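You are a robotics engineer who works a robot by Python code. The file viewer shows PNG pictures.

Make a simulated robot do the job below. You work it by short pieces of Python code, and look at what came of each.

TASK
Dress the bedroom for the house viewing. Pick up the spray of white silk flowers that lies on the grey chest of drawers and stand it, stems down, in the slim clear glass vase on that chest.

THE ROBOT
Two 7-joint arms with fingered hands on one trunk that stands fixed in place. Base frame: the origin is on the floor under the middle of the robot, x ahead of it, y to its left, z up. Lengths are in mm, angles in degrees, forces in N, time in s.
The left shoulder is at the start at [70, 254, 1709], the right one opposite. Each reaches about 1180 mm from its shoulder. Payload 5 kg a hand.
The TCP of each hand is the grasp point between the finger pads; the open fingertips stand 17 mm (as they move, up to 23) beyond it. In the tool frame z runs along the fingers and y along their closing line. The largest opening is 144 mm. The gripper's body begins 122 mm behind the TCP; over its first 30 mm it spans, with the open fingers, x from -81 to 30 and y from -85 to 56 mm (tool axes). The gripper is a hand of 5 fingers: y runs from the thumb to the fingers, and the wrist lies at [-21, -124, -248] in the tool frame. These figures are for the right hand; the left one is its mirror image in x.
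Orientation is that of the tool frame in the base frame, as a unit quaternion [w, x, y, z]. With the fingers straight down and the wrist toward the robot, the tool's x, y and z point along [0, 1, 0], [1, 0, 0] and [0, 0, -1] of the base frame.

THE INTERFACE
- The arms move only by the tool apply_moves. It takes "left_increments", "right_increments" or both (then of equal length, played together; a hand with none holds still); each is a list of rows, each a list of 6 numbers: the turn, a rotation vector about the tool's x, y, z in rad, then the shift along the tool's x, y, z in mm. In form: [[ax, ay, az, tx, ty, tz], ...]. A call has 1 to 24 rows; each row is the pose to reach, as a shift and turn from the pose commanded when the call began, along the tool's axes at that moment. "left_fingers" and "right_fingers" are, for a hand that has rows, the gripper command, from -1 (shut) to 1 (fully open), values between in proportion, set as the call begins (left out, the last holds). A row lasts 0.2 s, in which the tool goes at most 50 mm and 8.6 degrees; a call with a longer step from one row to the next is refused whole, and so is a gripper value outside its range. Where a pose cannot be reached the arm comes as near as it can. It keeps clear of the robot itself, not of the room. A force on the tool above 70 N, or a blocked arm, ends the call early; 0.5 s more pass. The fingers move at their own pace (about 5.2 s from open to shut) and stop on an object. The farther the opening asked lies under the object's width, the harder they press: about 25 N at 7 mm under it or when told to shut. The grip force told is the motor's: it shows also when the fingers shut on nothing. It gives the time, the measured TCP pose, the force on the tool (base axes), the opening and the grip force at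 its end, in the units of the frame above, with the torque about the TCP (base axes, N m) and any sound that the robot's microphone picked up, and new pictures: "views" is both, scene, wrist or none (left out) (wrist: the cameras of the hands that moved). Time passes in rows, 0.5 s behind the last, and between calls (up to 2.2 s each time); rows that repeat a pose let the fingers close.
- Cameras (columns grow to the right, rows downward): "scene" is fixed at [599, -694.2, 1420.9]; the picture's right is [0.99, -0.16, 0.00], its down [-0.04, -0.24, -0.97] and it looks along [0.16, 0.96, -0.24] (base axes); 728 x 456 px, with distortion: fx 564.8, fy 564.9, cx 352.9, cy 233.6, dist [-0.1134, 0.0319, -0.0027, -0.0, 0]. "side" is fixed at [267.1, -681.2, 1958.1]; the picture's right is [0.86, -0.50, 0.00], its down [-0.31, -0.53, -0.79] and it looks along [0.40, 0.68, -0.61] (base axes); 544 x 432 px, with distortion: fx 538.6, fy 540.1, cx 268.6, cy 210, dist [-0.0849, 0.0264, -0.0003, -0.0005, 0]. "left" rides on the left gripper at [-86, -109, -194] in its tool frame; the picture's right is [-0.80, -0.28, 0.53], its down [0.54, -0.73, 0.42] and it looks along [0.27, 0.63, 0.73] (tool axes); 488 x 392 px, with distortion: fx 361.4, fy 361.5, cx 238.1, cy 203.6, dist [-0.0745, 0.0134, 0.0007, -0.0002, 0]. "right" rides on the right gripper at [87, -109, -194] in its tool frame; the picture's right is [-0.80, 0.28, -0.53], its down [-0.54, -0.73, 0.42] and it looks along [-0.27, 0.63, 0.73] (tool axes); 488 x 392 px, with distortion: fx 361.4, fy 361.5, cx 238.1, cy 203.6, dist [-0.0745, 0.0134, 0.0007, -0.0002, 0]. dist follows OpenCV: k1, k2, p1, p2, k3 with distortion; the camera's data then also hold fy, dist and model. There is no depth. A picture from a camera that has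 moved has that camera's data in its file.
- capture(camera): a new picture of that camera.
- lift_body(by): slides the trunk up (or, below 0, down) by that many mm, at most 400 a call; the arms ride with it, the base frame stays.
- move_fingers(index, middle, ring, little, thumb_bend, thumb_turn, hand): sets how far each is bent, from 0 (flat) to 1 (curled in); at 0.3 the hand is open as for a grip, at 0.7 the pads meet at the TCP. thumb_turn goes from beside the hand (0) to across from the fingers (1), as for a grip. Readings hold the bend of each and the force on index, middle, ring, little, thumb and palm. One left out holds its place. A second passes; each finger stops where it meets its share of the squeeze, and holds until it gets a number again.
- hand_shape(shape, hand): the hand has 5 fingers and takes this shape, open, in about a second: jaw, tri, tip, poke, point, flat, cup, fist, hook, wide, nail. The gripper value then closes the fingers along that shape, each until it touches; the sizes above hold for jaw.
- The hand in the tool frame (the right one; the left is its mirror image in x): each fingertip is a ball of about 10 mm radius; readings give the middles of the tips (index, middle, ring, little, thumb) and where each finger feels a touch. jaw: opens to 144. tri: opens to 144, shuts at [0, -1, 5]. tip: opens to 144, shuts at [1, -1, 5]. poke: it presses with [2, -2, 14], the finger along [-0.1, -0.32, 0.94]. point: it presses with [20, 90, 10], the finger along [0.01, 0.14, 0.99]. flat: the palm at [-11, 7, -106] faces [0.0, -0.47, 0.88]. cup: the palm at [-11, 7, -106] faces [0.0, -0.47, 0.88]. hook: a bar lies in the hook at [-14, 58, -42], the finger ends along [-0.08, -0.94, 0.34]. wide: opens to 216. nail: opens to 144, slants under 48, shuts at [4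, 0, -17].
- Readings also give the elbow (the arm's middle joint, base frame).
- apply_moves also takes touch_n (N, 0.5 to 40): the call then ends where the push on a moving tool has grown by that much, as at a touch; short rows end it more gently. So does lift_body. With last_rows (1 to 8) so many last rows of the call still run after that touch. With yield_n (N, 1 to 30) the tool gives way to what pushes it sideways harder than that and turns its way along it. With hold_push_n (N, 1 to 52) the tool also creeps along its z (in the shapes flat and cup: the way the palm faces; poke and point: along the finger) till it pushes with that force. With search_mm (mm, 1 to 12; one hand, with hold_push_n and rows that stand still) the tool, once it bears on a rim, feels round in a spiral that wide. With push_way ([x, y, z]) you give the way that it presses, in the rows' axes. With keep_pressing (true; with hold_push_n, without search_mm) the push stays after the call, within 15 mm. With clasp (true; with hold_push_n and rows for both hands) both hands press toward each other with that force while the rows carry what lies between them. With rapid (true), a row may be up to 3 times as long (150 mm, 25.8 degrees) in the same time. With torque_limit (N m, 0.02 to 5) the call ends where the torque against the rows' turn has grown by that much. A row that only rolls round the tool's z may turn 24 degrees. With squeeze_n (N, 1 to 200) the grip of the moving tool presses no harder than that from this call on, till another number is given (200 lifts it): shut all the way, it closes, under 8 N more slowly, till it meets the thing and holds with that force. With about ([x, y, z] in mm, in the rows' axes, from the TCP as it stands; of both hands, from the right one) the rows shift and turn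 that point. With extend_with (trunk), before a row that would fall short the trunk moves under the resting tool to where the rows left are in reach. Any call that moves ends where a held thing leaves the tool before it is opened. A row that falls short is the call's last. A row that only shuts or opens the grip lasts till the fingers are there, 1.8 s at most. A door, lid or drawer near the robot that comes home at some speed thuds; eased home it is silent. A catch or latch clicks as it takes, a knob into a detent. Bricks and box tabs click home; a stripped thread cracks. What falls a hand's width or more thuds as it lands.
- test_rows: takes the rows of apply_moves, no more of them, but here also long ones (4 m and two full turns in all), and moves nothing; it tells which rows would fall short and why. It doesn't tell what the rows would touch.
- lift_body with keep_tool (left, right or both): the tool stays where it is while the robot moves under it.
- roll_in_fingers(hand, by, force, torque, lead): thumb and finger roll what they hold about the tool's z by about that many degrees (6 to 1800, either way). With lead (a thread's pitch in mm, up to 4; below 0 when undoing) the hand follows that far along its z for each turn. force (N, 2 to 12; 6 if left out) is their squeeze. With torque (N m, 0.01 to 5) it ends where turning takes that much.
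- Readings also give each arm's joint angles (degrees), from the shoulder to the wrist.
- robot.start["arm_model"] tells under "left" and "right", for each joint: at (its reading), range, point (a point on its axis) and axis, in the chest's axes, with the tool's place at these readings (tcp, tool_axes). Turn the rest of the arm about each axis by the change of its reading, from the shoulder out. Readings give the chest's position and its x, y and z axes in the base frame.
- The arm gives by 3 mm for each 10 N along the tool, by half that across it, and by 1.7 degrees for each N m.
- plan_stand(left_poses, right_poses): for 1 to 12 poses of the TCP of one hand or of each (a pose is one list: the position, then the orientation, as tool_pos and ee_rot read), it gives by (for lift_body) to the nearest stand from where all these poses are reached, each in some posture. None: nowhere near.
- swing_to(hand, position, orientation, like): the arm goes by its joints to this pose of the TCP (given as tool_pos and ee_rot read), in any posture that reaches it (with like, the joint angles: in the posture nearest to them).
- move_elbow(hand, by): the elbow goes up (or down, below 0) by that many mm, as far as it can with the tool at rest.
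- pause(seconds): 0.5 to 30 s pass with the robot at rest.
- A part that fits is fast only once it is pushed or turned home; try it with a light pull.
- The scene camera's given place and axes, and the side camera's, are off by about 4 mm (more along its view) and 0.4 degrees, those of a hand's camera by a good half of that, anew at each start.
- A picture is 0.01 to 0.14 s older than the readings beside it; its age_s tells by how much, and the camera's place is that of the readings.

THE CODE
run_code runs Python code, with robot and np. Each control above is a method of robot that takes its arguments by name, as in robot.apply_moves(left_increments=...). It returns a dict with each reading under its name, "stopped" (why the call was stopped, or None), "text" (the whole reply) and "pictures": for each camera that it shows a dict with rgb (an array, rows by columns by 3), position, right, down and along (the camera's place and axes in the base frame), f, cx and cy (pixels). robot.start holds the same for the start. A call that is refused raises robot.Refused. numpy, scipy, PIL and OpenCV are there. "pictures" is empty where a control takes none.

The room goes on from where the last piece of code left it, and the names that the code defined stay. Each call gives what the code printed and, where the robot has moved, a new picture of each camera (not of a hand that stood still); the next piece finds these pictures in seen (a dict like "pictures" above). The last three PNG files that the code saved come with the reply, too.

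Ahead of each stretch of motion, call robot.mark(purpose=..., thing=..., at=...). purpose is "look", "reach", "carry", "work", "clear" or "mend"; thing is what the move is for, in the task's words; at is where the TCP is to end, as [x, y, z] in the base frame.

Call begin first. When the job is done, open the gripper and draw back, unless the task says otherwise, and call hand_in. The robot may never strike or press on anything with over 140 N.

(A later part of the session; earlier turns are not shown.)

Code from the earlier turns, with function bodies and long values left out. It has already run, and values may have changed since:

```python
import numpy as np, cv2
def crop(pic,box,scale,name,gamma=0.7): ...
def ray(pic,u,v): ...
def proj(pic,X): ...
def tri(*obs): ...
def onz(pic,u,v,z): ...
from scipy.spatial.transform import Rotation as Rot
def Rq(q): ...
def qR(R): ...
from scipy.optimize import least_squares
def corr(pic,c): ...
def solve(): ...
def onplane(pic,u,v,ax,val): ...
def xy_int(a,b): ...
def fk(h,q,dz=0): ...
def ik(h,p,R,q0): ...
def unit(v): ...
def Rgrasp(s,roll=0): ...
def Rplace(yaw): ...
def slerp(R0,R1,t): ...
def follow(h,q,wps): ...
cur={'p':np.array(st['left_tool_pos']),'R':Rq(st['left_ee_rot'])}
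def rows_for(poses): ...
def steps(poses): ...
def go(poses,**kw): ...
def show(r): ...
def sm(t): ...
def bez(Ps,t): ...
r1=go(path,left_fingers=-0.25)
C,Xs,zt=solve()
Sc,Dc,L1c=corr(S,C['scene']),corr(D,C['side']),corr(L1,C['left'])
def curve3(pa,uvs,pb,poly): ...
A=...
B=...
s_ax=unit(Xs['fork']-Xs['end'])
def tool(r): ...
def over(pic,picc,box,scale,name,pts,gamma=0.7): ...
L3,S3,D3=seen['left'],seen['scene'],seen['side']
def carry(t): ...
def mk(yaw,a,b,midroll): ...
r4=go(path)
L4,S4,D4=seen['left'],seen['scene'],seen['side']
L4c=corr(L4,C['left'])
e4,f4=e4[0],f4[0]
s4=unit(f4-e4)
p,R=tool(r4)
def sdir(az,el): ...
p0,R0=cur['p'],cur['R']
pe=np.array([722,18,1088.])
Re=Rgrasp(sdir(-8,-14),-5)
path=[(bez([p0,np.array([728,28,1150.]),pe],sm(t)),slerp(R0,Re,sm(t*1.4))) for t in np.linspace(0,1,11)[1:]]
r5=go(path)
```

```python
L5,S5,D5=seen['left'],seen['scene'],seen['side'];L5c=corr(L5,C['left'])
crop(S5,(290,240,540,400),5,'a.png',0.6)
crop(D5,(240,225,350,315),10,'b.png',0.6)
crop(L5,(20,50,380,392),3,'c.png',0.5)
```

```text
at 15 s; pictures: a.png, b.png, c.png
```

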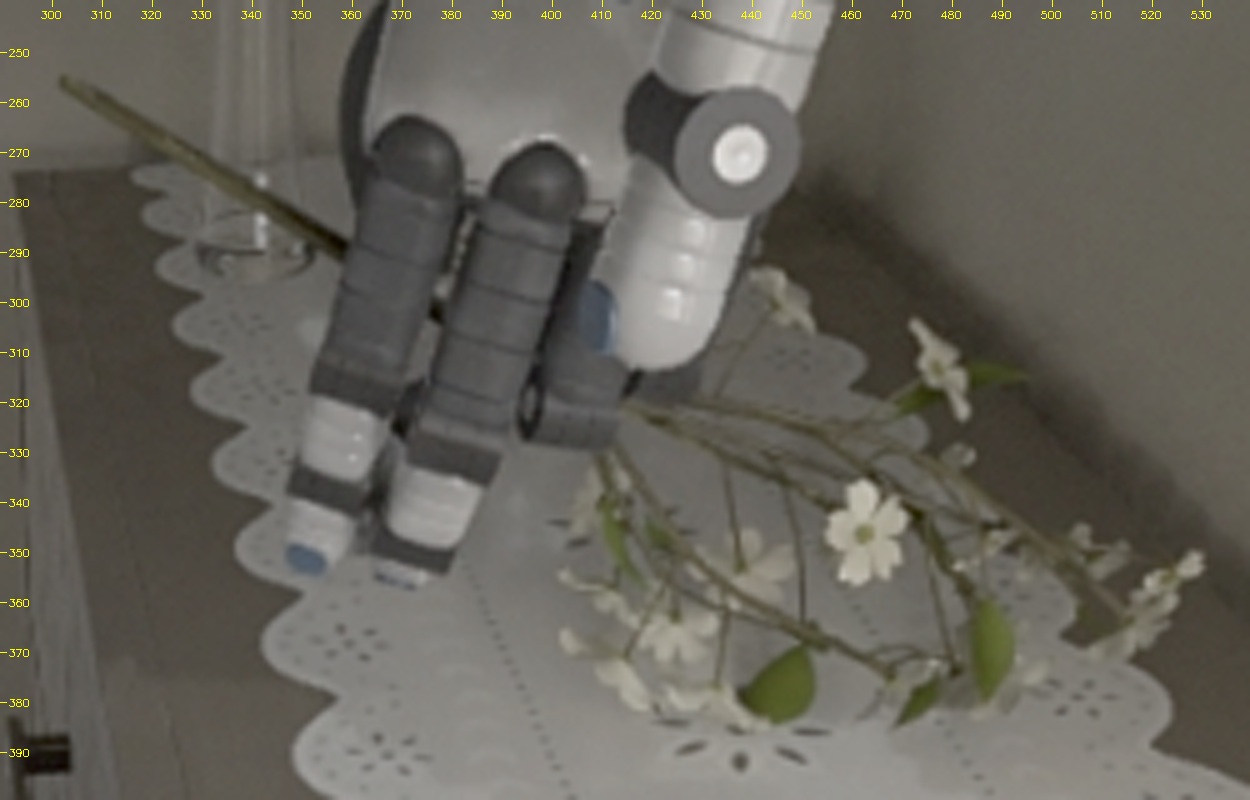

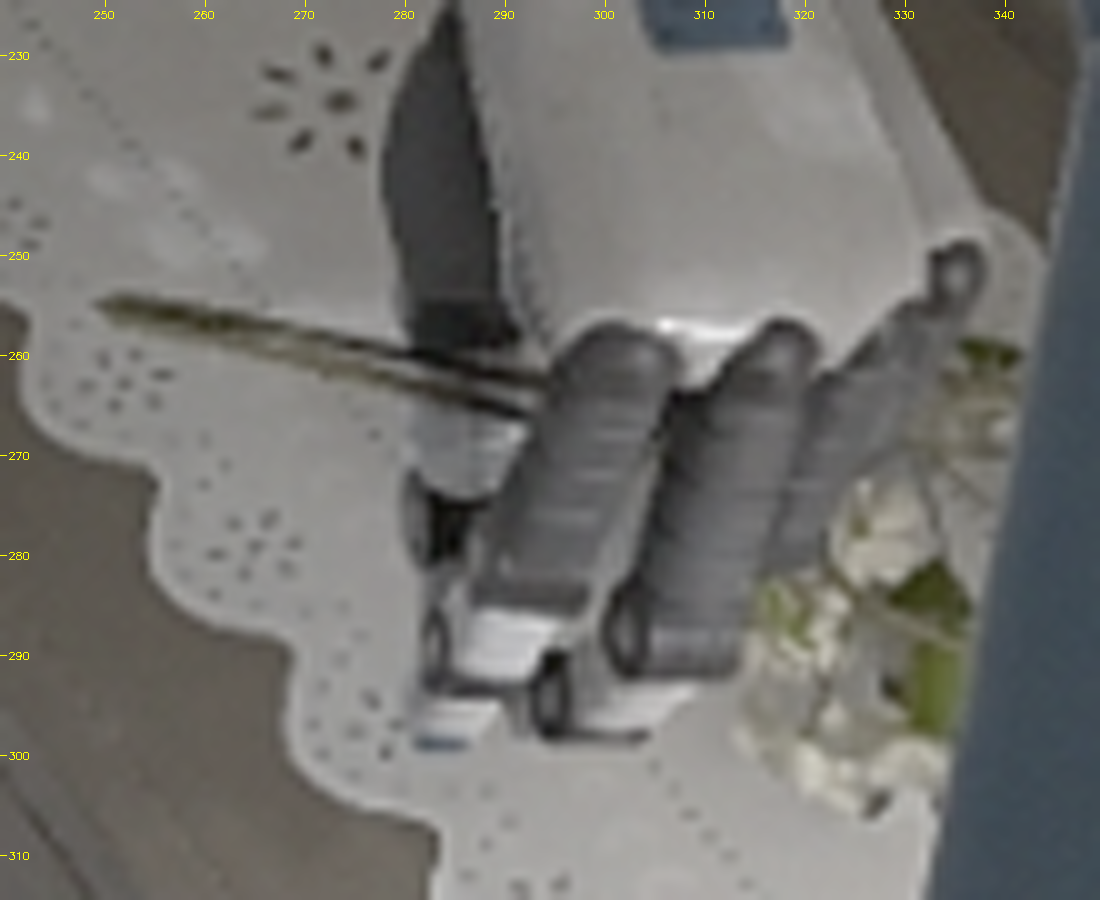

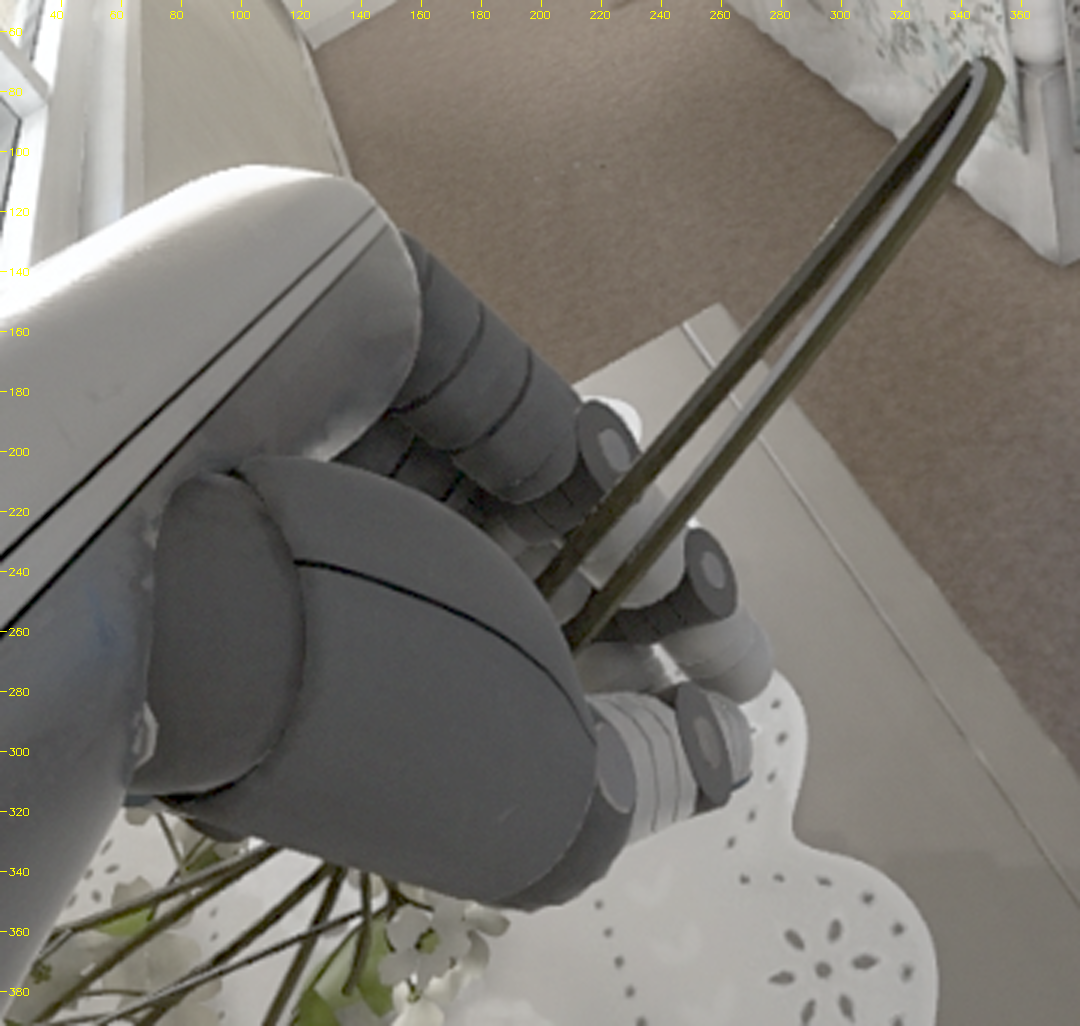

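```python
# spray model in its own frame: origin at the fork, x to the head, stems in the x-y plane (bow toward -y)
Ro0=Rgrasp(s_ax,-11);Am=(A-Xs['fork'])@Ro0;Bm=(B-Xs['fork'])@Ro0
print(Am.round(1),Bm.round(1))
xs=np.linspace(-171.5,0,120)
Ad=np.stack([xs,np.full_like(xs,1.3),np.zeros_like(xs)],1)
from scipy.interpolate import PchipInterpolator
by=PchipInterpolator(np.r_[Bm[::-1,0],0],np.r_[Bm[::-1,1],-1.3])
Bd=np.stack([xs,by(xs),np.zeros_like(xs)],1)
def dcurve(w,uv):
    i=np.clip(np.linalg.norm(w-uv,axis=1).argmin(),1,len(w)-2);t=unit(w[i+1]-w[i-1]);d=np.array(uv)-w[i];return t[0]*d[1]-t[1]*d[0]
def fitspray(p,R,ends,cur_obs,forks=()):
    def f(x):
        Rr_=R@Rot.from_rotvec(x[3:]/100).as_matrix();pp=p+x[:3];r=[]
        for pic,uv in ends:r+=list(proj(pic,pp+Rr_@[-171.5,0,0])[0]-uv)
        for pic,uv in forks:r+=list(proj(pic,pp)[0]-uv)
        for pic,M,uvs in cur_obs:
            w=proj(pic,M@Rr_.T+pp);r+=[dcurve(w,uv)*2 for uv in uvs]
        return np.array(r)
    s=least_squares(f,np.zeros(6),diff_step=None,x_scale=1,jac='3-point');print('res',s.fun.round(1))
    return p+s.x[:3],R@Rot.from_rotvec(s.x[3:]/100).as_matrix()
Md=(Ad+Bd)/2
e5=tri((Sc,302,256),(Dc,249.5,255.3),(L5c,348,71));print(e5)
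Ri=Rgrasp(sdir(-5,-30),5)
po,Ro=fitspray(e5[0]+Ri[:,0]*171.5,Ri,[(Sc,(302,256)),(Dc,(249.5,255.3)),(L5c,(348,71))],
 [(Sc,Md,[(320,266.3),(340,278),(357,288.5),(377,301.5)]),(Dc,Ad,[(270,261),(280,263.3),(291,265.8)]),(Dc,Bd,[(270,257.6),(280,259.6),(292,262.3)]),
  (L5c,Ad,[(203,243),(240,195),(280,146),(320,96)]),(L5c,Bd,[(213,260),(250,213),(290,160),(325,116)])])
so=Ro[:,0];print(po,so,np.degrees(np.arctan2(so[1],so[0])),np.degrees(np.arcsin(so[2])),np.degrees(Rot.from_matrix(Rgrasp(so).T@Ro).as_rotvec()))
bl={'bl1':np.array([832.8,94.3,1098.7]),'bl2':tri((Sc,414.5,355),(Dc,313.5,284))[0],'bl3':tri((Sc,457,300),(Dc,333,241))[0],'twig':tri((Sc,399,333.5),(Dc,302.3,273.5))[0]}
blm={k:(v-Xs['fork'])@Ro0 for k,v in bl.items()}
for k,v in blm.items():print(k,v.round(),proj(Sc,po+Ro@v).round())
p,R=tool(r5);print(((Md[::17]@Ro.T+po-p)@R).round())
```

```text
[[  -8.5    2.     0.3]
 [ -28.     1.4    0.5]
 [ -47.     0.9    0.8]
 [ -83.3    0.1    1. ]
 [-118.5    0.6    0.8]
 [-152.6    1.9    0.3]
 [-170.1    1.6    0.2]] [[  -5.9   -3.5    0.2]
 [ -14.3   -6.6    0.4]
 [ -22.7   -9.3    0.6]
 [ -39.9  -12.8    0.9]
 [ -57.7  -13.9    1.2]
 [ -75.9  -13.3    1.2]
 [-112.2  -10.     0.9]
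 [-147.7   -5.9    0.6]
 [-169.6   -1.7    0.3]]
(array([ 642.2,   42.3, 1209.5]), [1.2, 1.0, 0.7])
res [-0.8 -1.1  0.5  0.1  0.1 -1.2  0.3 -0.5 -0.2  0.9  0.8  0.5  0.1 -1.
 -0.7 -1.  -3.7  0.8  2.1  4.7  2.1  1.   0.  -6.5]
[ 783.4916079    21.8290818  1115.53791672] [ 0.8250142  -0.11626276 -0.55302309] -8.021422697871948 -33.574657667901114 [-4.83841546  0.         -0.        ]
bl1 [ 46. -52. -35.] [[438. 304.]]
bl2 [23. -5. 28.] [[406. 342.]]
bl3 [ 85. -23. -61.] [[473. 309.]]
twig [ -1. -22.   2.] [[401. 315.]]
[[-112.   -5. -101.]
 [ -89.   -8.  -93.]
 [ -66.  -10.  -85.]
 [ -43.  -12.  -77.]
 [ -20.  -14.  -68.]
 [   3.  -14.  -60.]
 [  26.  -13.  -52.]
 [  49.   -9.  -44.]]
at 15 s; pictures: none, as the robot has not moved
```

```python
p,R=tool(r5)
for nm,a,b in [('ringPIP',(404,323),(307.5,289)),('midPIP',(379,330),(301,292)),('idxPIP',(361,316),(292,284))]:
    X,e=tri((Sc,*a),(Dc,*b));print(nm,((X-p)@R).round(),e)
bl1=tri((Sc,446,299),(corr(L5,C['left']),*proj(L5c,po+Ro@blm['bl1'])[0]));print(bl1,((bl1[0]-po)@Ro).round())
dgr=36
mid=po+Ro@np.array([-dgr,(1.3+by(-dgr))/2,0])
def ikz(p,R,q0,dz):return ik('left',p-[0,0,dz],R,q0)
for roll in (-55,-65):
    Rg3=Rgrasp(so,roll);pg3=mid-Rg3[:,2]*4
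    print(roll,pg3.round(1),robot.plan_stand(left_poses=[list(map(float,np.r_[pg3,qR(Rg3)]))])['text'])
    for dz in (-150,-200,-250):
        q=np.array(r5['left_joint angles'])
        for d in np.linspace(0,dz,6):q,e=ikz(p,R,q,d)
        J=fk('left',q,dz)[2];print('  lowered',q.round(),J[3].round())
        for t in np.linspace(0,1,10):q,e=ikz(p+(pg3-p)*t,slerp(R,Rg3,t),q,dz)
        J=fk('left',q,dz)[2];print('  ',dz,q.round(),round(e,1),'elbow',J[3].round(),'wrist',J[5].round(),'cam',(pg3+Rg3@[-86,-109,-194]).round())
crop(S5,(310,110,470,290),5,'a.png',0.6)
crop(D5,(200,125,350,260),7,'b.png',0.6)
```

```text
ringPIP [ 29.  37. -42.] [14.4, 14.4]
midPIP [  6.  41. -32.] [5.3, 5.3]
idxPIP [-18.  31. -45.] [1.3, 1.3]
(array([ 852.9,   68. , 1119.1]), [7.2, 7.2]) [ 50. -52. -42.]
-55 [ 756.    34.6 1137. ] by: -500.0
  lowered [ 46.  10. -34.  65.  75. -96. -60.] [ 425.  319. 1259.]
   -150 [ 42.   7. -10.  43. 103. -95. -62.] 0.0 elbow [ 408.  305. 1237.] wrist [ 834.  301. 1159.] cam [ 728.  262. 1203.]
  lowered [ 48.  11. -33.  68.  77. -99. -56.] [ 434.  324. 1221.]
   -200 [ 41.   8.  -9.  51. 103. -95. -55.] 0.0 elbow [ 401.  310. 1181.] wrist [ 834.  301. 1159.] cam [ 728.  262. 1203.]
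  lowered [  50.   11.  -32.   71.   78. -102.  -52.] [ 445.  326. 1185.]
   -250 [ 41.   8.  -8.  58. 103. -94. -48.] 0.0 elbow [ 402.  313. 1132.] wrist [ 834.  301. 1159.] cam [ 728.  262. 1203.]
-65 [ 755.7   35.  1136.5] by: -500.0
  lowered [ 46.  10. -34.  65.  75. -96. -60.] [ 425.  319. 1259.]
   -150 [ 38.   6.  -5.  44. 108. -93. -64.] 0.0 elbow [ 385.  299. 1213.] wrist [ 808.  308. 1118.] cam [ 707.  266. 1170.]
  lowered [ 48.  11. -33.  68.  77. -99. -56.] [ 434.  324. 1221.]
   -200 [ 37.   6.  -4.  53. 108. -92. -56.] 0.0 elbow [ 376.  302. 1156.] wrist [ 808.  308. 1118.] cam [ 707.  266. 1170.]
  lowered [  50.   11.  -32.   71.   78. -102.  -52.] [ 445.  326. 1185.]
   -250 [ 36.   6.  -3.  60. 107. -90. -49.] 0.0 elbow [ 375.  302. 1105.] wrist [ 808.  308. 1118.] cam [ 707.  266. 1170.]
at 15 s; pictures: scene, side, a.png, b.png
```

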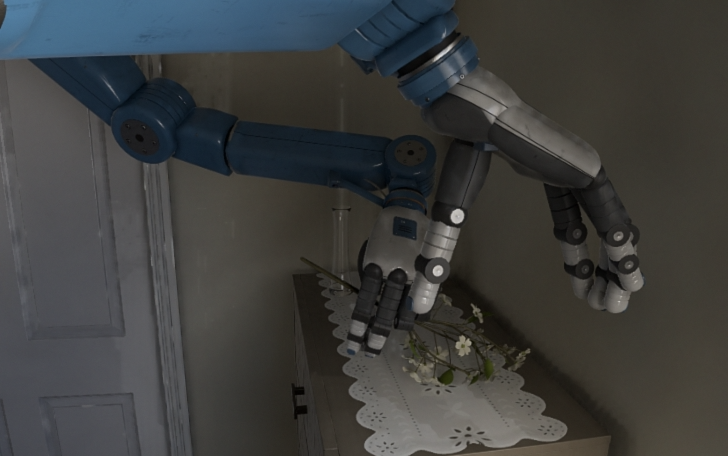

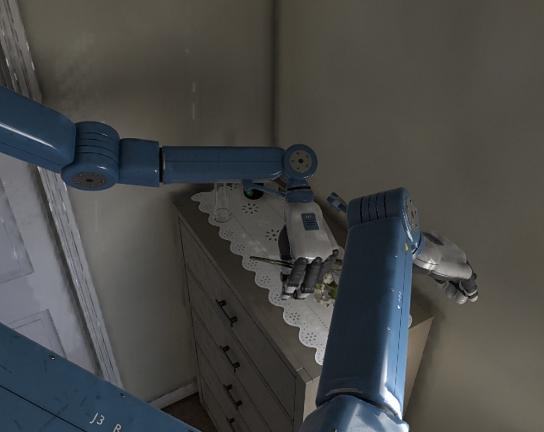

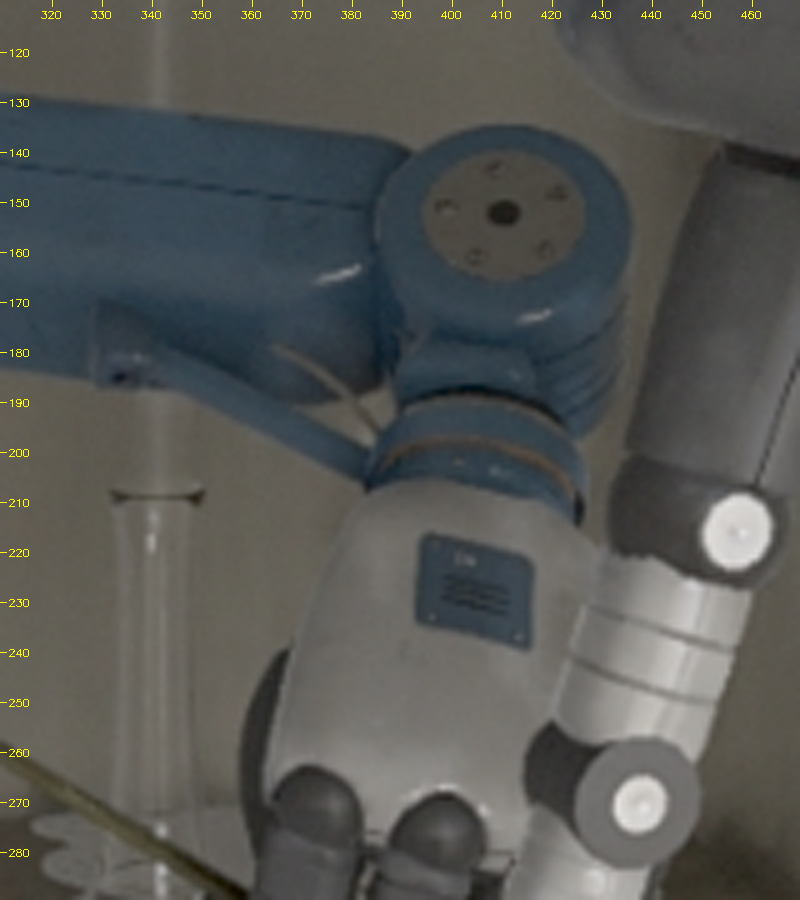

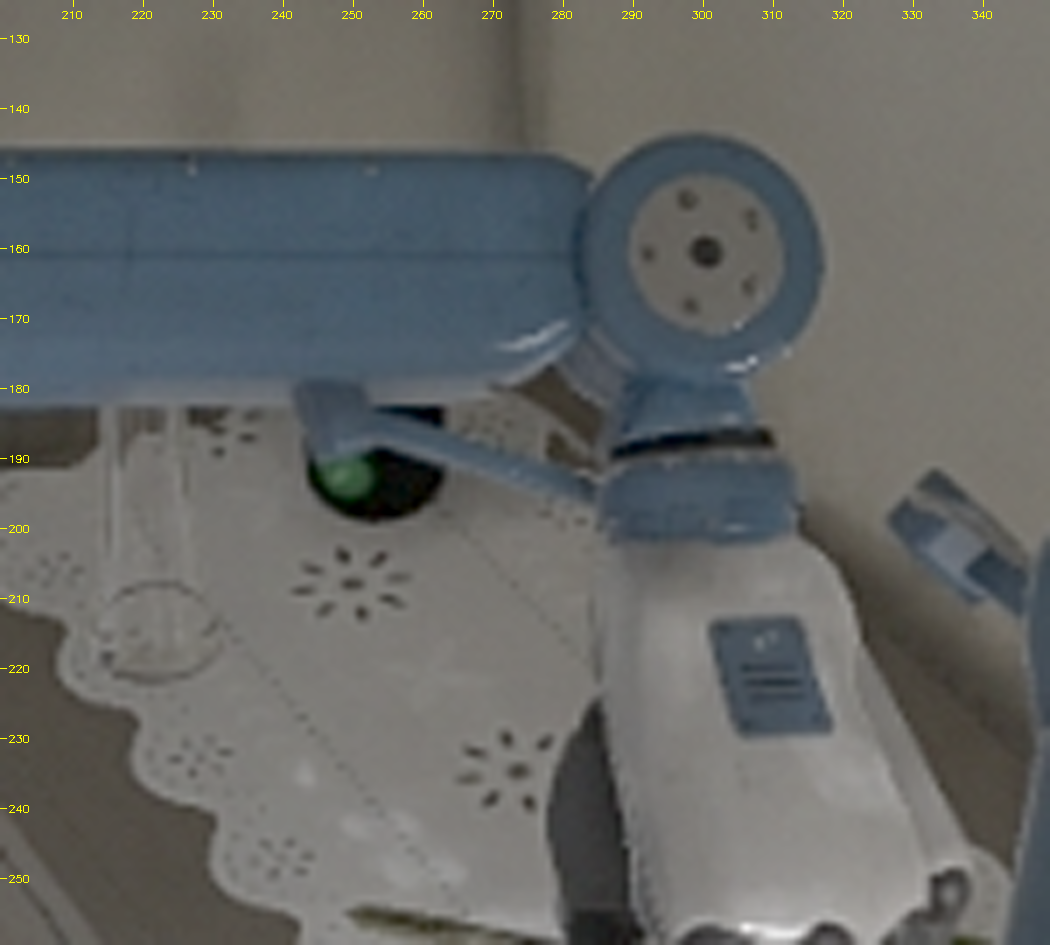

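```python
def segd(X,a,b):
    t=np.clip((X-a)@(b-a)/((b-a)@(b-a)),0,1);return np.linalg.norm(X-a-t*(b-a))
def info(q,dz=0):
    t,A_,J=fk('left',q,dz);cam=t+A_@[-86,-109,-194]
    return 'q %s elb %s wr %s camclr %.0f'%(q.round(),J[3].round(),J[5].round(),segd(cam,J[4],J[5]))
print(info(np.array(r5['left_joint angles'])));print(info(np.array(r1['left_joint angles'])))
hc=np.array([850,10,0.])
for az in (10,20,30,40):
    Z=Rot.from_euler('z',az+8,degrees=True).as_matrix()
    m2=hc+Z@(mid-hc)
    for roll in (-65,-75):
        Rg3=Rgrasp(Z@so,roll);pg3=m2-Rg3[:,2]*4
        q=np.array(r5['left_joint angles']);pa,Ra=hc+Z@(p-hc),Z@R
        for t in np.linspace(0,1,6):q,e=ik('left',p+(pa-p)*t,slerp(R,Ra,t),q)
        for t in np.linspace(0,1,8):q,e=ik('left',pa+(pg3-pa)*t,slerp(Ra,Rg3,t),q)
        print(az,roll,pg3.round(),info(q),round(e,1),robot.test_rows(left_increments=rows_for([(pa,Ra),(pg3,Rg3)]))['text'].split('\n')[0])
c=robot.capture(camera='left');print(c.keys())
crop(c['pictures']['left'],(20,50,380,392),3,'c.png',0.5)
```

```text
q [ 43.   8. -36.  50.  73. -87. -74.] elb [ 408.  295. 1385.] wr [ 812.  153. 1315.] camclr 59
q [ 48.  10. -35.  56.  70. -86. -57.] elb [ 434.  315. 1419.] wr [ 843.  172. 1419.] camclr 72
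10 -65 [ 753.    5. 1136.] q [ 30.   2.  -1.  37. 108. -80. -82.] elb [ 335.  270. 1322.] wr [ 718.  280. 1118.] camclr 71 0.0 every row is in reach
10 -75 [ 752.    5. 1136.] q [ 30.  -0.   4.  31. 113. -82. -89.] elb [ 333.  256. 1320.] wr [ 692.  270. 1078.] camclr 69 0.0 every row is in reach
20 -65 [ 755.  -12. 1136.] q [ 21.  -1.   2.  51. 107. -69. -80.] elb [ 273.  247. 1285.] wr [ 673.  253. 1118.] camclr 88 0.0 every row is in reach
20 -75 [ 755.  -12. 1136.] q [ 21.  -4.   7.  46. 113. -72. -88.] elb [ 269.  226. 1284.] wr [ 650.  239. 1078.] camclr 85 0.0 every row is in reach
30 -65 [ 760.  -28. 1136.] q [ 15.  -5.   4.  59. 106. -59. -81.] elb [ 227.  216. 1268.] wr [ 633.  219. 1118.] camclr 101 0.0 every row is in reach
30 -75 [ 760.  -28. 1136.] q [ 15.  -9.  10.  54. 113. -63. -91.] elb [ 225.  188. 1270.] wr [ 613.  201. 1078.] camclr 97 0.0 every row is in reach
40 -65 [ 768.  -43. 1136.] q [ 11.  -9.   5.  65. 106. -50. -85.] elb [ 191.  180. 1261.] wr [ 601.  178. 1118.] camclr 111 0.0 every row is in reach
40 -75 [ 768.  -43. 1136.] q [ 11. -14.  12.  59. 115. -56. -98.] elb [ 194.  148. 1269.] wr [ 583.  157. 1078.] camclr 107 0.0 every row is in reach
dict_keys(['stopped', 'text', 'taken', 'pictures'])
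at 15 s; pictures: scene, side, c.png
```

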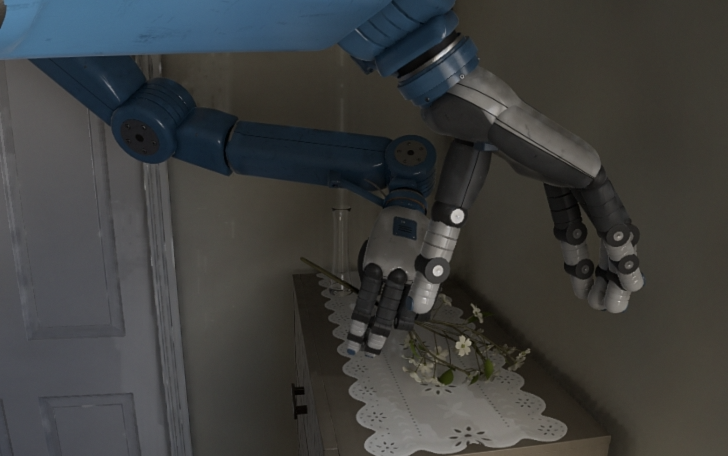

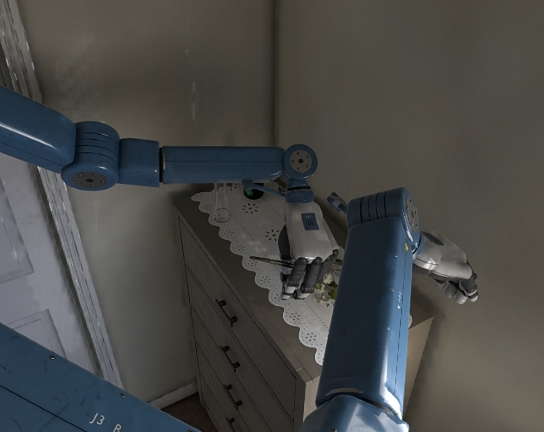

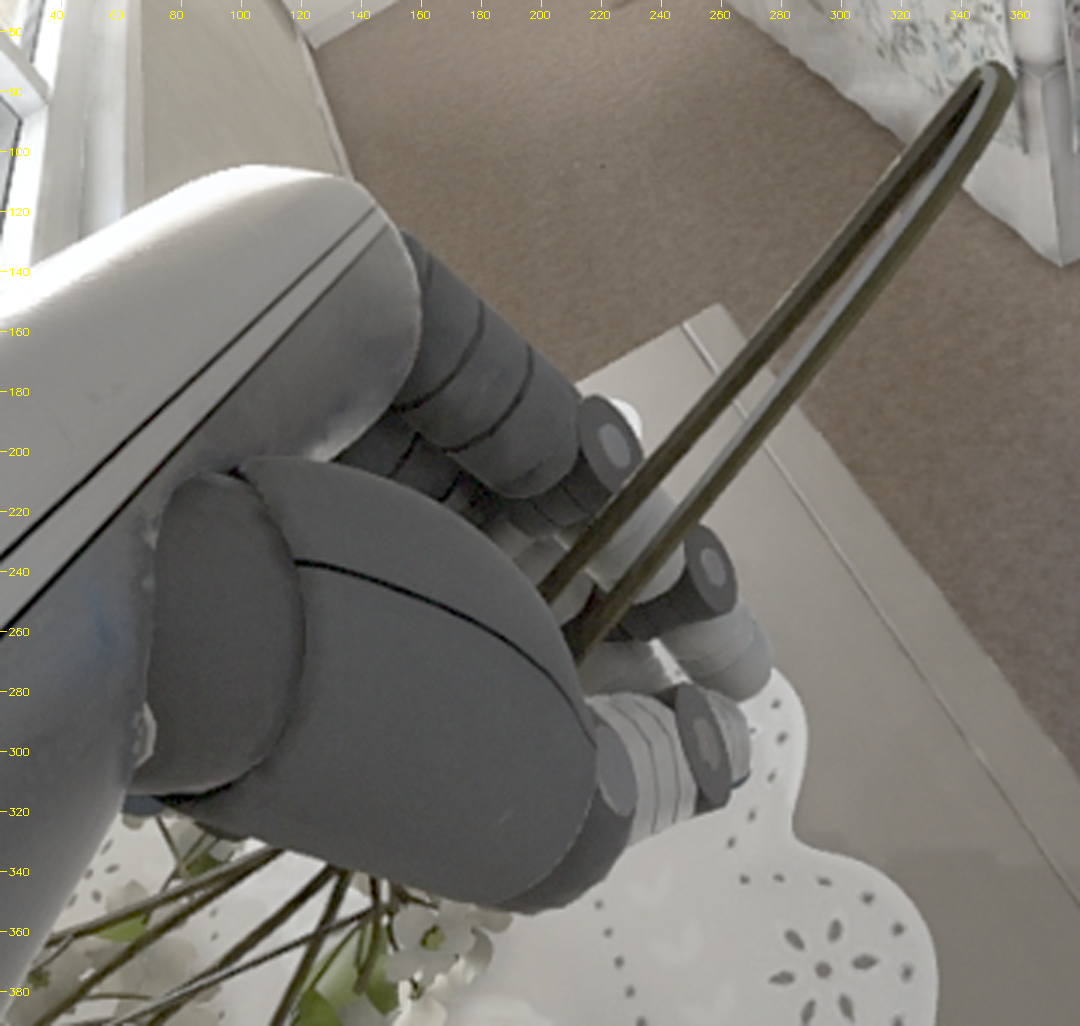

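```python
p0,R0=cur['p'],cur['R'];path=[]
for t in np.linspace(0,1,11)[1:]:
    s=sm(t);Z=Rot.from_euler('z',37*s,degrees=True).as_matrix()
    path.append((hc+Z@(p0+np.array([-4,0,12])*sm(t*2)-hc),Z@R0))
print(steps(path),path[-1][0])
robot.mark(purpose='mend',thing='spray of white silk flowers',at=[float(v) for v in path[-1][0]])
r6=go(path)
```

```text
(np.float64(12.70771173044228), np.float64(5.4760000000000035)) [ 739.76559249  -63.05049898 1100.        ]
time_s: 17.2
left_tool_pos: [739.0, -63.5, 1097.9]
left_ee_rot: [0.07, 0.959, 0.253, -0.108]
left_force: [-0.1, 0.2, 0.4]
left_torque: [-0.03, 0.01, 0.01]
left_opening: 0.0
left_finger_force: 3.2
left_shape: tri
left_bend: [0.7, 0.71, 0.99, 1.0, 0.71, 1.0]
left_finger forces: [0.0, 0.1, 0.0, 0.1, 0.2, 0.0]
left_fingertips: [[-13.8, 5.8, 5.9], [11.5, 4.5, 5.2], [35.1, -9.5, -86.2], [52.5, -9.5, -94.4], [-0.7, -9.0, 4.0]]
left_joint angles: [31.9, 7.1, -33.0, 70.1, 56.4, -66.2, -34.2]
left_elbow: [340.8, 293.1, 1326.0]
left joints allow a turn about the tool's z of: [60.0, -90.0]
trunk travel left (down, up): [-806.0, 134.0]
chest position: [10.3, -3.2, 1708.7]
chest axes: [[1.0, 0.0, -0.0059], [0.0, 1.0, 0.0014], [0.0059, -0.0014, 1.0]]
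stopped None
at 17 s; pictures: scene, left, side
```

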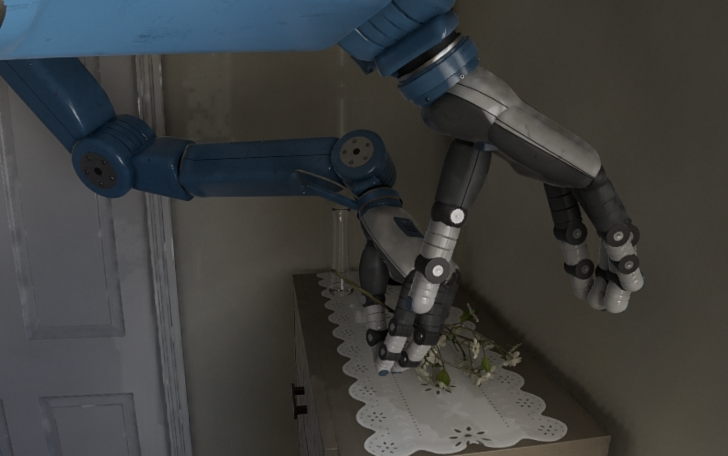

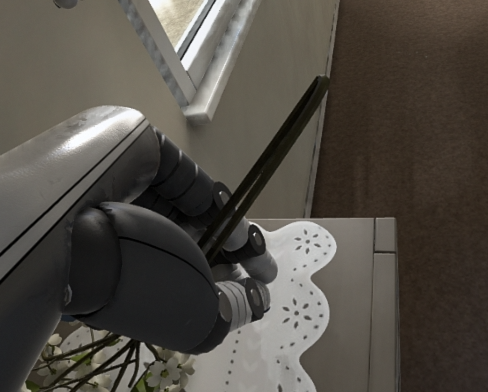

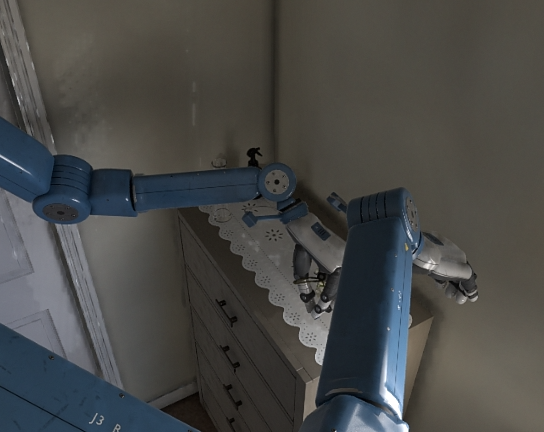

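```python
def caps():return [robot.capture(camera=c)['pictures'][c] for c in ('left','scene','side')]
L6,S6,D6=caps();L6c=corr(L6,C['left'])
crop(S6,(315,250,535,400),6,'a.png',0.6)
crop(D6,(270,240,350,320),12,'b.png',0.6)
crop(L6,(180,60,350,280),5,'c.png',0.45)
```

```text
at 17 s; pictures: a.png, b.png, c.png
```

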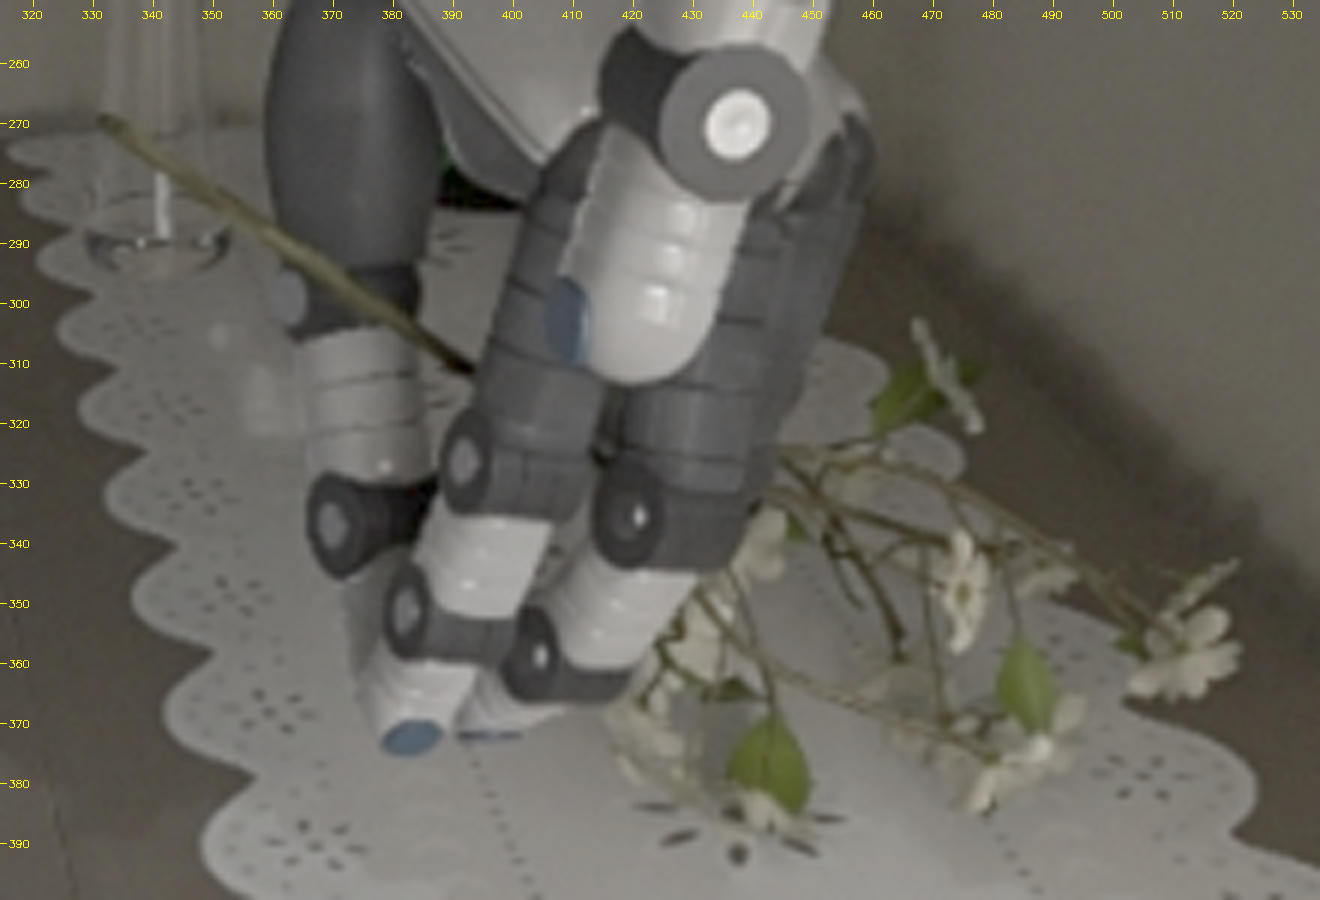

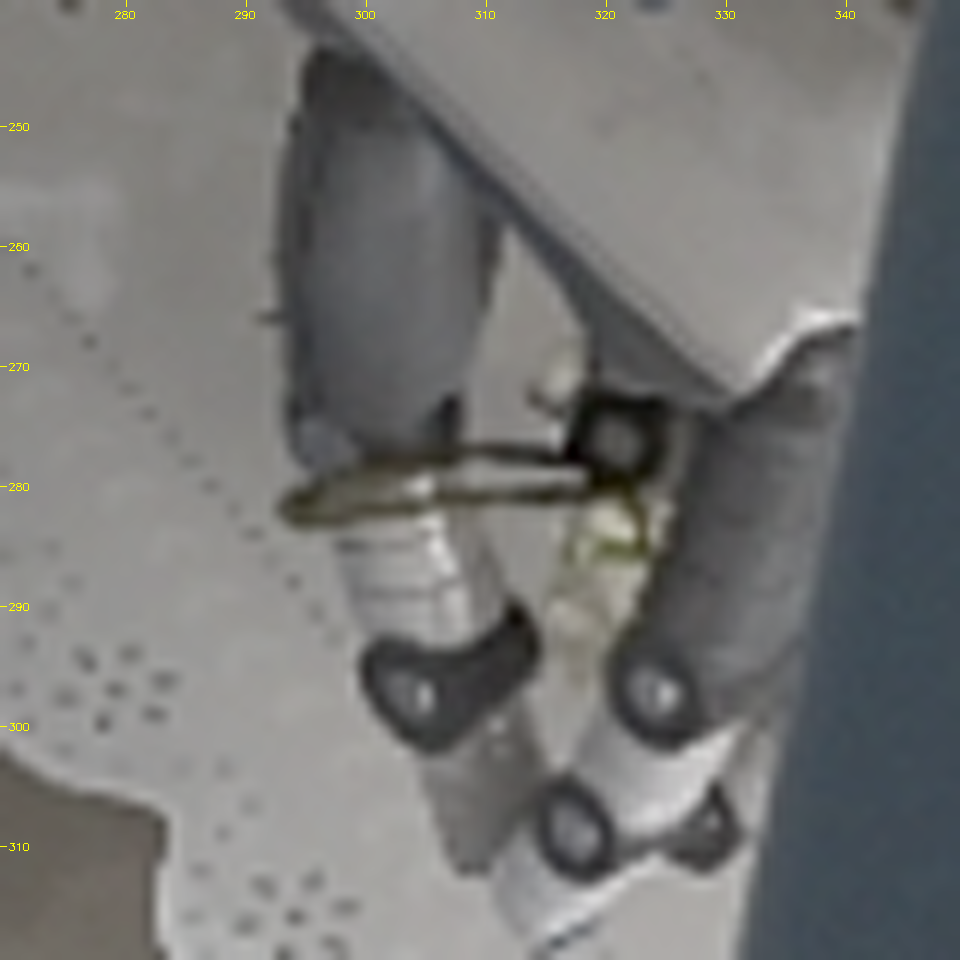

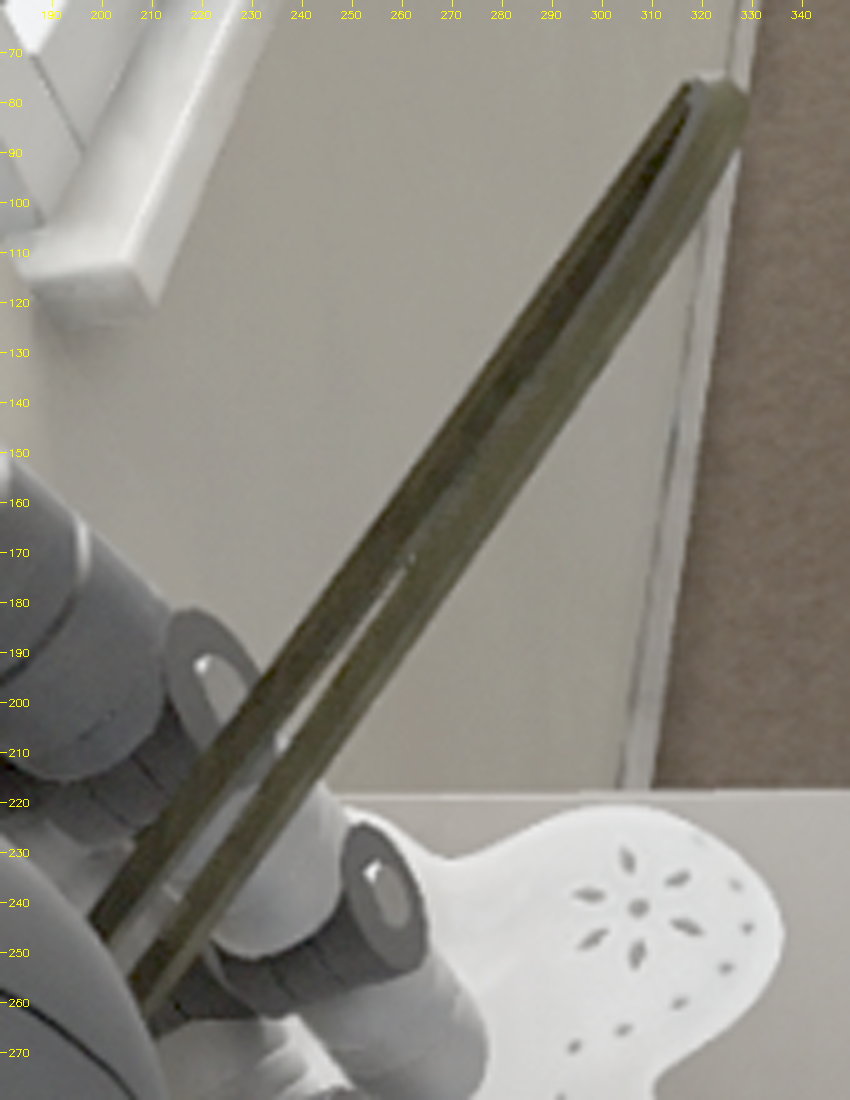

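```python
e6=tri((Sc,331.5,269.3),(Dc,293.3,282),(L6c,323,76.5));print(e6)
Ri=Rgrasp(sdir(28,-34),0)
po,Ro=fitspray(e6[0]+Ri[:,0]*171.5,Ri,[(Sc,(331.5,269.3)),(Dc,(293.3,282)),(L6c,(323,76.5))],
 [(Sc,Md,[(350,281.5),(370,295),(391,310),(415,325.5)]),(Dc,Ad,[(302,281.6),(310,281),(316,280.6)]),(Dc,Bd,[(302,278.2),(310,277.2),(316,277.5)]),
  (L6c,Ad,[(203,241),(232,198.5),(260,160.5),(290,119)]),(L6c,Bd,[(210,258),(242,207),(270,166),(300,125)])])
def desc(po,Ro):
    so=Ro[:,0];print(po.round(1),'az',np.degrees(np.arctan2(so[1],so[0])).round(1),'el',np.degrees(np.arcsin(so[2])).round(1),'roll',np.degrees(Rot.from_matrix(Rgrasp(so).T@Ro).as_rotvec())[0].round(1))
desc(po,Ro);so=Ro[:,0]
p,R=tool(r6);print(((Md[::17]@Ro.T+po-p)@R).round())
print(proj(Dc,po),proj(Sc,po),proj(Sc,po+Ro@blm['bl3']))
blm['bl1']=np.array([50,-52,-40.])
dgr=36
mid=po+Ro@np.array([-dgr,(1.3+by(-dgr))/2,0])
Rg3=Rgrasp(so,-70);pg3=mid-Rg3[:,2]*4
p0,R0=cur['p'],cur['R'];m0=(mid-p0)@R0
path=[];q=np.array(r6['left_joint angles'])
for t in np.linspace(0,1,17)[1:]:
    Rt=slerp(R0,Rg3,sm((t-.1)/.9));m=m0+(np.array([0,0,4])-m0)*np.array([sm(t/.5),sm(t/.9),sm(t/.75)])
    pt=mid-Rt@m;path.append((pt,Rt));q,e=ik('left',pt,Rt,q)
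    print(pt.round(),m.round(),'bl1',((po+Ro@blm['bl1']-pt)@Rt).round(),info(q),'thumbbase z',(pt+Rt@[-10,-90,-130])[2].round())
print(steps(path));print(robot.test_rows(left_increments=rows_for(path))['text'])
```

```text
(array([ 668.5,  -81.7, 1227.8]), [0.6, 0.4, 0.4])
res [-0.2 -0.7  0.1  0.2  0.9  0.3 -0.1 -0.4  0.7 -0.3 -0.2  0.1  0.4 -0.5
  0.2 -0.1 -2.   1.2  0.7  1.1 -1.2  2.8  1.7 -4.7]
[ 788.5  -21.  1121.9] az 26.8 el -38.2 roll 4.1
[[-100.   -9. -110.]
 [ -78.  -12. -101.]
 [ -55.  -13.  -91.]
 [ -33.  -15.  -81.]
 [ -10.  -16.  -71.]
 [  12.  -16.  -61.]
 [  34.  -14.  -50.]
 [  56.  -10.  -40.]]
[[323.97046469 279.31120245]] [[416.49804407 326.69813681]] [[461.31930811 307.59511213]]
[ 741.  -62. 1101.] [ 22. -15. -52.] bl1 [120. -54. -60.] q [ 33.   7. -33.  68.  57. -66. -35.] elb [ 347.  289. 1331.] wr [ 738.  103. 1325.] camclr 110 thumbbase z 1221.0
[ 743.  -60. 1103.] [ 20. -14. -49.] bl1 [118. -54. -57.] q [ 33.   7. -33.  68.  57. -66. -35.] elb [ 348.  290. 1332.] wr [ 741.  106. 1327.] camclr 110 thumbbase z 1223.0
[ 747.  -58. 1107.] [ 16. -13. -44.] bl1 [114. -52. -54.] q [ 33.   7. -32.  68.  58. -65. -36.] elb [ 347.  292. 1331.] wr [ 742.  114. 1327.] camclr 110 thumbbase z 1225.0
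[ 752.  -55. 1113.] [ 12. -12. -38.] bl1 [110. -49. -52.] q [ 32.   7. -30.  68.  60. -64. -37.] elb [ 342.  295. 1328.] wr [ 741.  127. 1323.] camclr 110 thumbbase z 1225.0
[ 757.  -52. 1120.] [  7. -11. -32.] bl1 [106. -45. -51.] q [ 30.   7. -27.  69.  63. -63. -39.] elb [ 333.  298. 1322.] wr [ 738.  144. 1316.] camclr 111 thumbbase z 1223.0
[ 761.  -48. 1127.] [  4.  -9. -25.] bl1 [102. -39. -49.] q [ 29.   7. -24.  69.  67. -61. -41.] elb [ 321.  300. 1314.] wr [ 732.  164. 1305.] camclr 111 thumbbase z 1219.0
[ 764.  -44. 1133.] [  1.  -8. -18.] bl1 [ 99. -33. -49.] q [ 26.   7. -21.  70.  72. -59. -45.] elb [ 306.  300. 1305.] wr [ 723.  184. 1288.] camclr 111 thumbbase z 1213.0
[ 765.  -39. 1139.] [  0.  -6. -11.] bl1 [ 97. -25. -48.] q [ 24.   6. -17.  70.  77. -57. -49.] elb [ 289.  296. 1295.] wr [ 711.  201. 1268.] camclr 110 thumbbase z 1204.0
[ 764.  -35. 1144.] [ 0. -5. -5.] bl1 [ 96. -17. -48.] q [ 21.   5. -13.  69.  83. -56. -54.] elb [ 271.  288. 1286.] wr [ 697.  216. 1244.] camclr 109 thumbbase z 1192.0
[ 763.  -30. 1146.] [ 0. -3. -0.] bl1 [ 94.  -8. -47.] q [ 19.   3.  -9.  68.  89. -56. -59.] elb [ 256.  276. 1278.] wr [ 682.  226. 1218.] camclr 108 thumbbase z 1179.0
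[ 762.  -27. 1147.] [ 0. -2.  3.] bl1 [ 93.   1. -48.] q [ 17.   1.  -5.  66.  94. -57. -64.] elb [ 244.  261. 1273.] wr [ 668.  232. 1190.] camclr 106 thumbbase z 1165.0
[ 761.  -25. 1147.] [ 0. -1.  4.] bl1 [ 91.   9. -49.] q [ 16.  -1.  -1.  64.  99. -58. -69.] elb [ 236.  245. 1270.] wr [ 656.  232. 1163.] camclr 104 thumbbase z 1150.0
[ 761.  -25. 1146.] [ 0. -0.  4.] bl1 [ 89.  16. -51.] q [ 16.  -3.   2.  61. 103. -59. -73.] elb [ 232.  231. 1269.] wr [ 646.  229. 1140.] camclr 102 thumbbase z 1138.0
[ 760.  -25. 1146.] [ 0. -0.  4.] bl1 [ 87.  21. -51.] q [ 16.  -4.   4.  59. 106. -60. -76.] elb [ 231.  220. 1269.] wr [ 639.  225. 1123.] camclr 100 thumbbase z 1128.0
[ 760.  -25. 1146.] [0. 0. 4.] bl1 [ 86.  25. -52.] q [ 16.  -5.   5.  58. 108. -61. -78.] elb [ 231.  213. 1270.] wr [ 635.  221. 1111.] camclr 98 thumbbase z 1122.0
[ 760.  -25. 1146.] [0. 0. 4.] bl1 [ 86.  26. -52.] q [ 16.  -6.   6.  57. 109. -62. -79.] elb [ 231.  211. 1270.] wr [ 633.  220. 1107.] camclr 98 thumbbase z 1120.0
(np.float64(8.811102118565136), np.float64(7.060787345892518))
every row is in reach
left fingertips at the last pose, as now bent (base frame): [[757.0, -36.0, 1155.0], [774.0, -26.0, 1139.0], [759.0, 68.0, 1139.0], [769.0, 81.0, 1130.0], [756.0, -29.0, 1137.0]]
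at 17 s; pictures: scene, side
```

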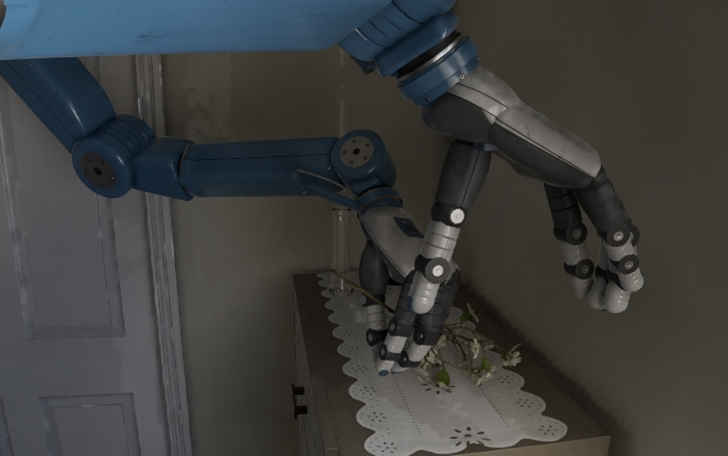

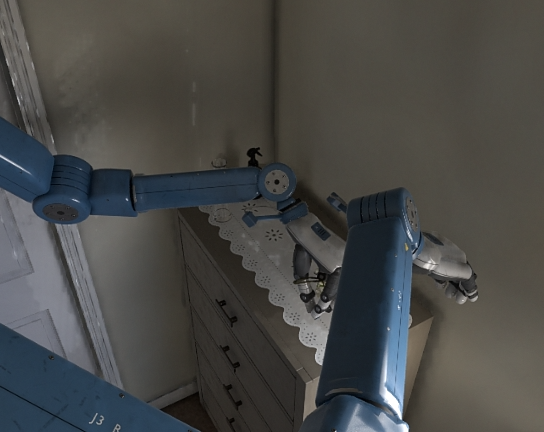

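```python
Rg3=Rgrasp(sdir(25,-35),-65);shift=np.array([-6,3,-7.])
path=[]
for t in np.linspace(0,1,17)[1:]:
    Rt=slerp(R0,Rg3,sm((t-.1)/.9));m=m0+(np.array([0,0,2])-m0)*np.array([sm(t/.5),sm((t-.1)/.8),sm(t/.85)])
    path.append((mid+shift*sm(t/.6)-Rt@m,Rt))
print(steps(path))
robot.mark(purpose='mend',thing='spray of white silk flowers',at=[float(v) for v in path[-1][0]])
r7=go(path,left_fingers=-0.4)
```

```text
(np.float64(6.654661880309344), np.float64(6.411888006508003))
time_s: 21.1
left_tool_pos: [755.2, -24.6, 1138.3]
left_ee_rot: [0.554, 0.751, 0.332, -0.138]
left_force: [0.1, 0.0, 0.3]
left_torque: [0.04, -0.02, -0.03]
left_opening: 43.0
left_finger_force: 0.0
left_shape: tri
left_bend: [0.58, 0.58, 0.95, 0.96, 0.58, 1.0]
left_finger forces: [0.1, 0.0, 0.0, 0.0, 0.1, 0.1]
left_fingertips: [[-12.6, 31.4, 4.8], [11.7, 32.1, 6.1], [35.3, -9.8, -78.3], [52.0, -11.7, -87.8], [0.0, -33.4, 3.5]]
left_joint angles: [16.4, -0.7, -1.6, 58.4, 110.4, -61.2, -78.1]
left_elbow: [237.9, 247.1, 1269.7]
left joints allow a turn about the tool's z of: [40.0, -40.0]
trunk travel left (down, up): [-806.0, 134.0]
chest position: [8.7, -2.0, 1708.2]
chest axes: [[1.0, 0.0, -0.0055], [0.0, 1.0, 0.0011], [0.0055, -0.0011, 1.0]]
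stopped None
at 21 s; pictures: scene, left, side
```

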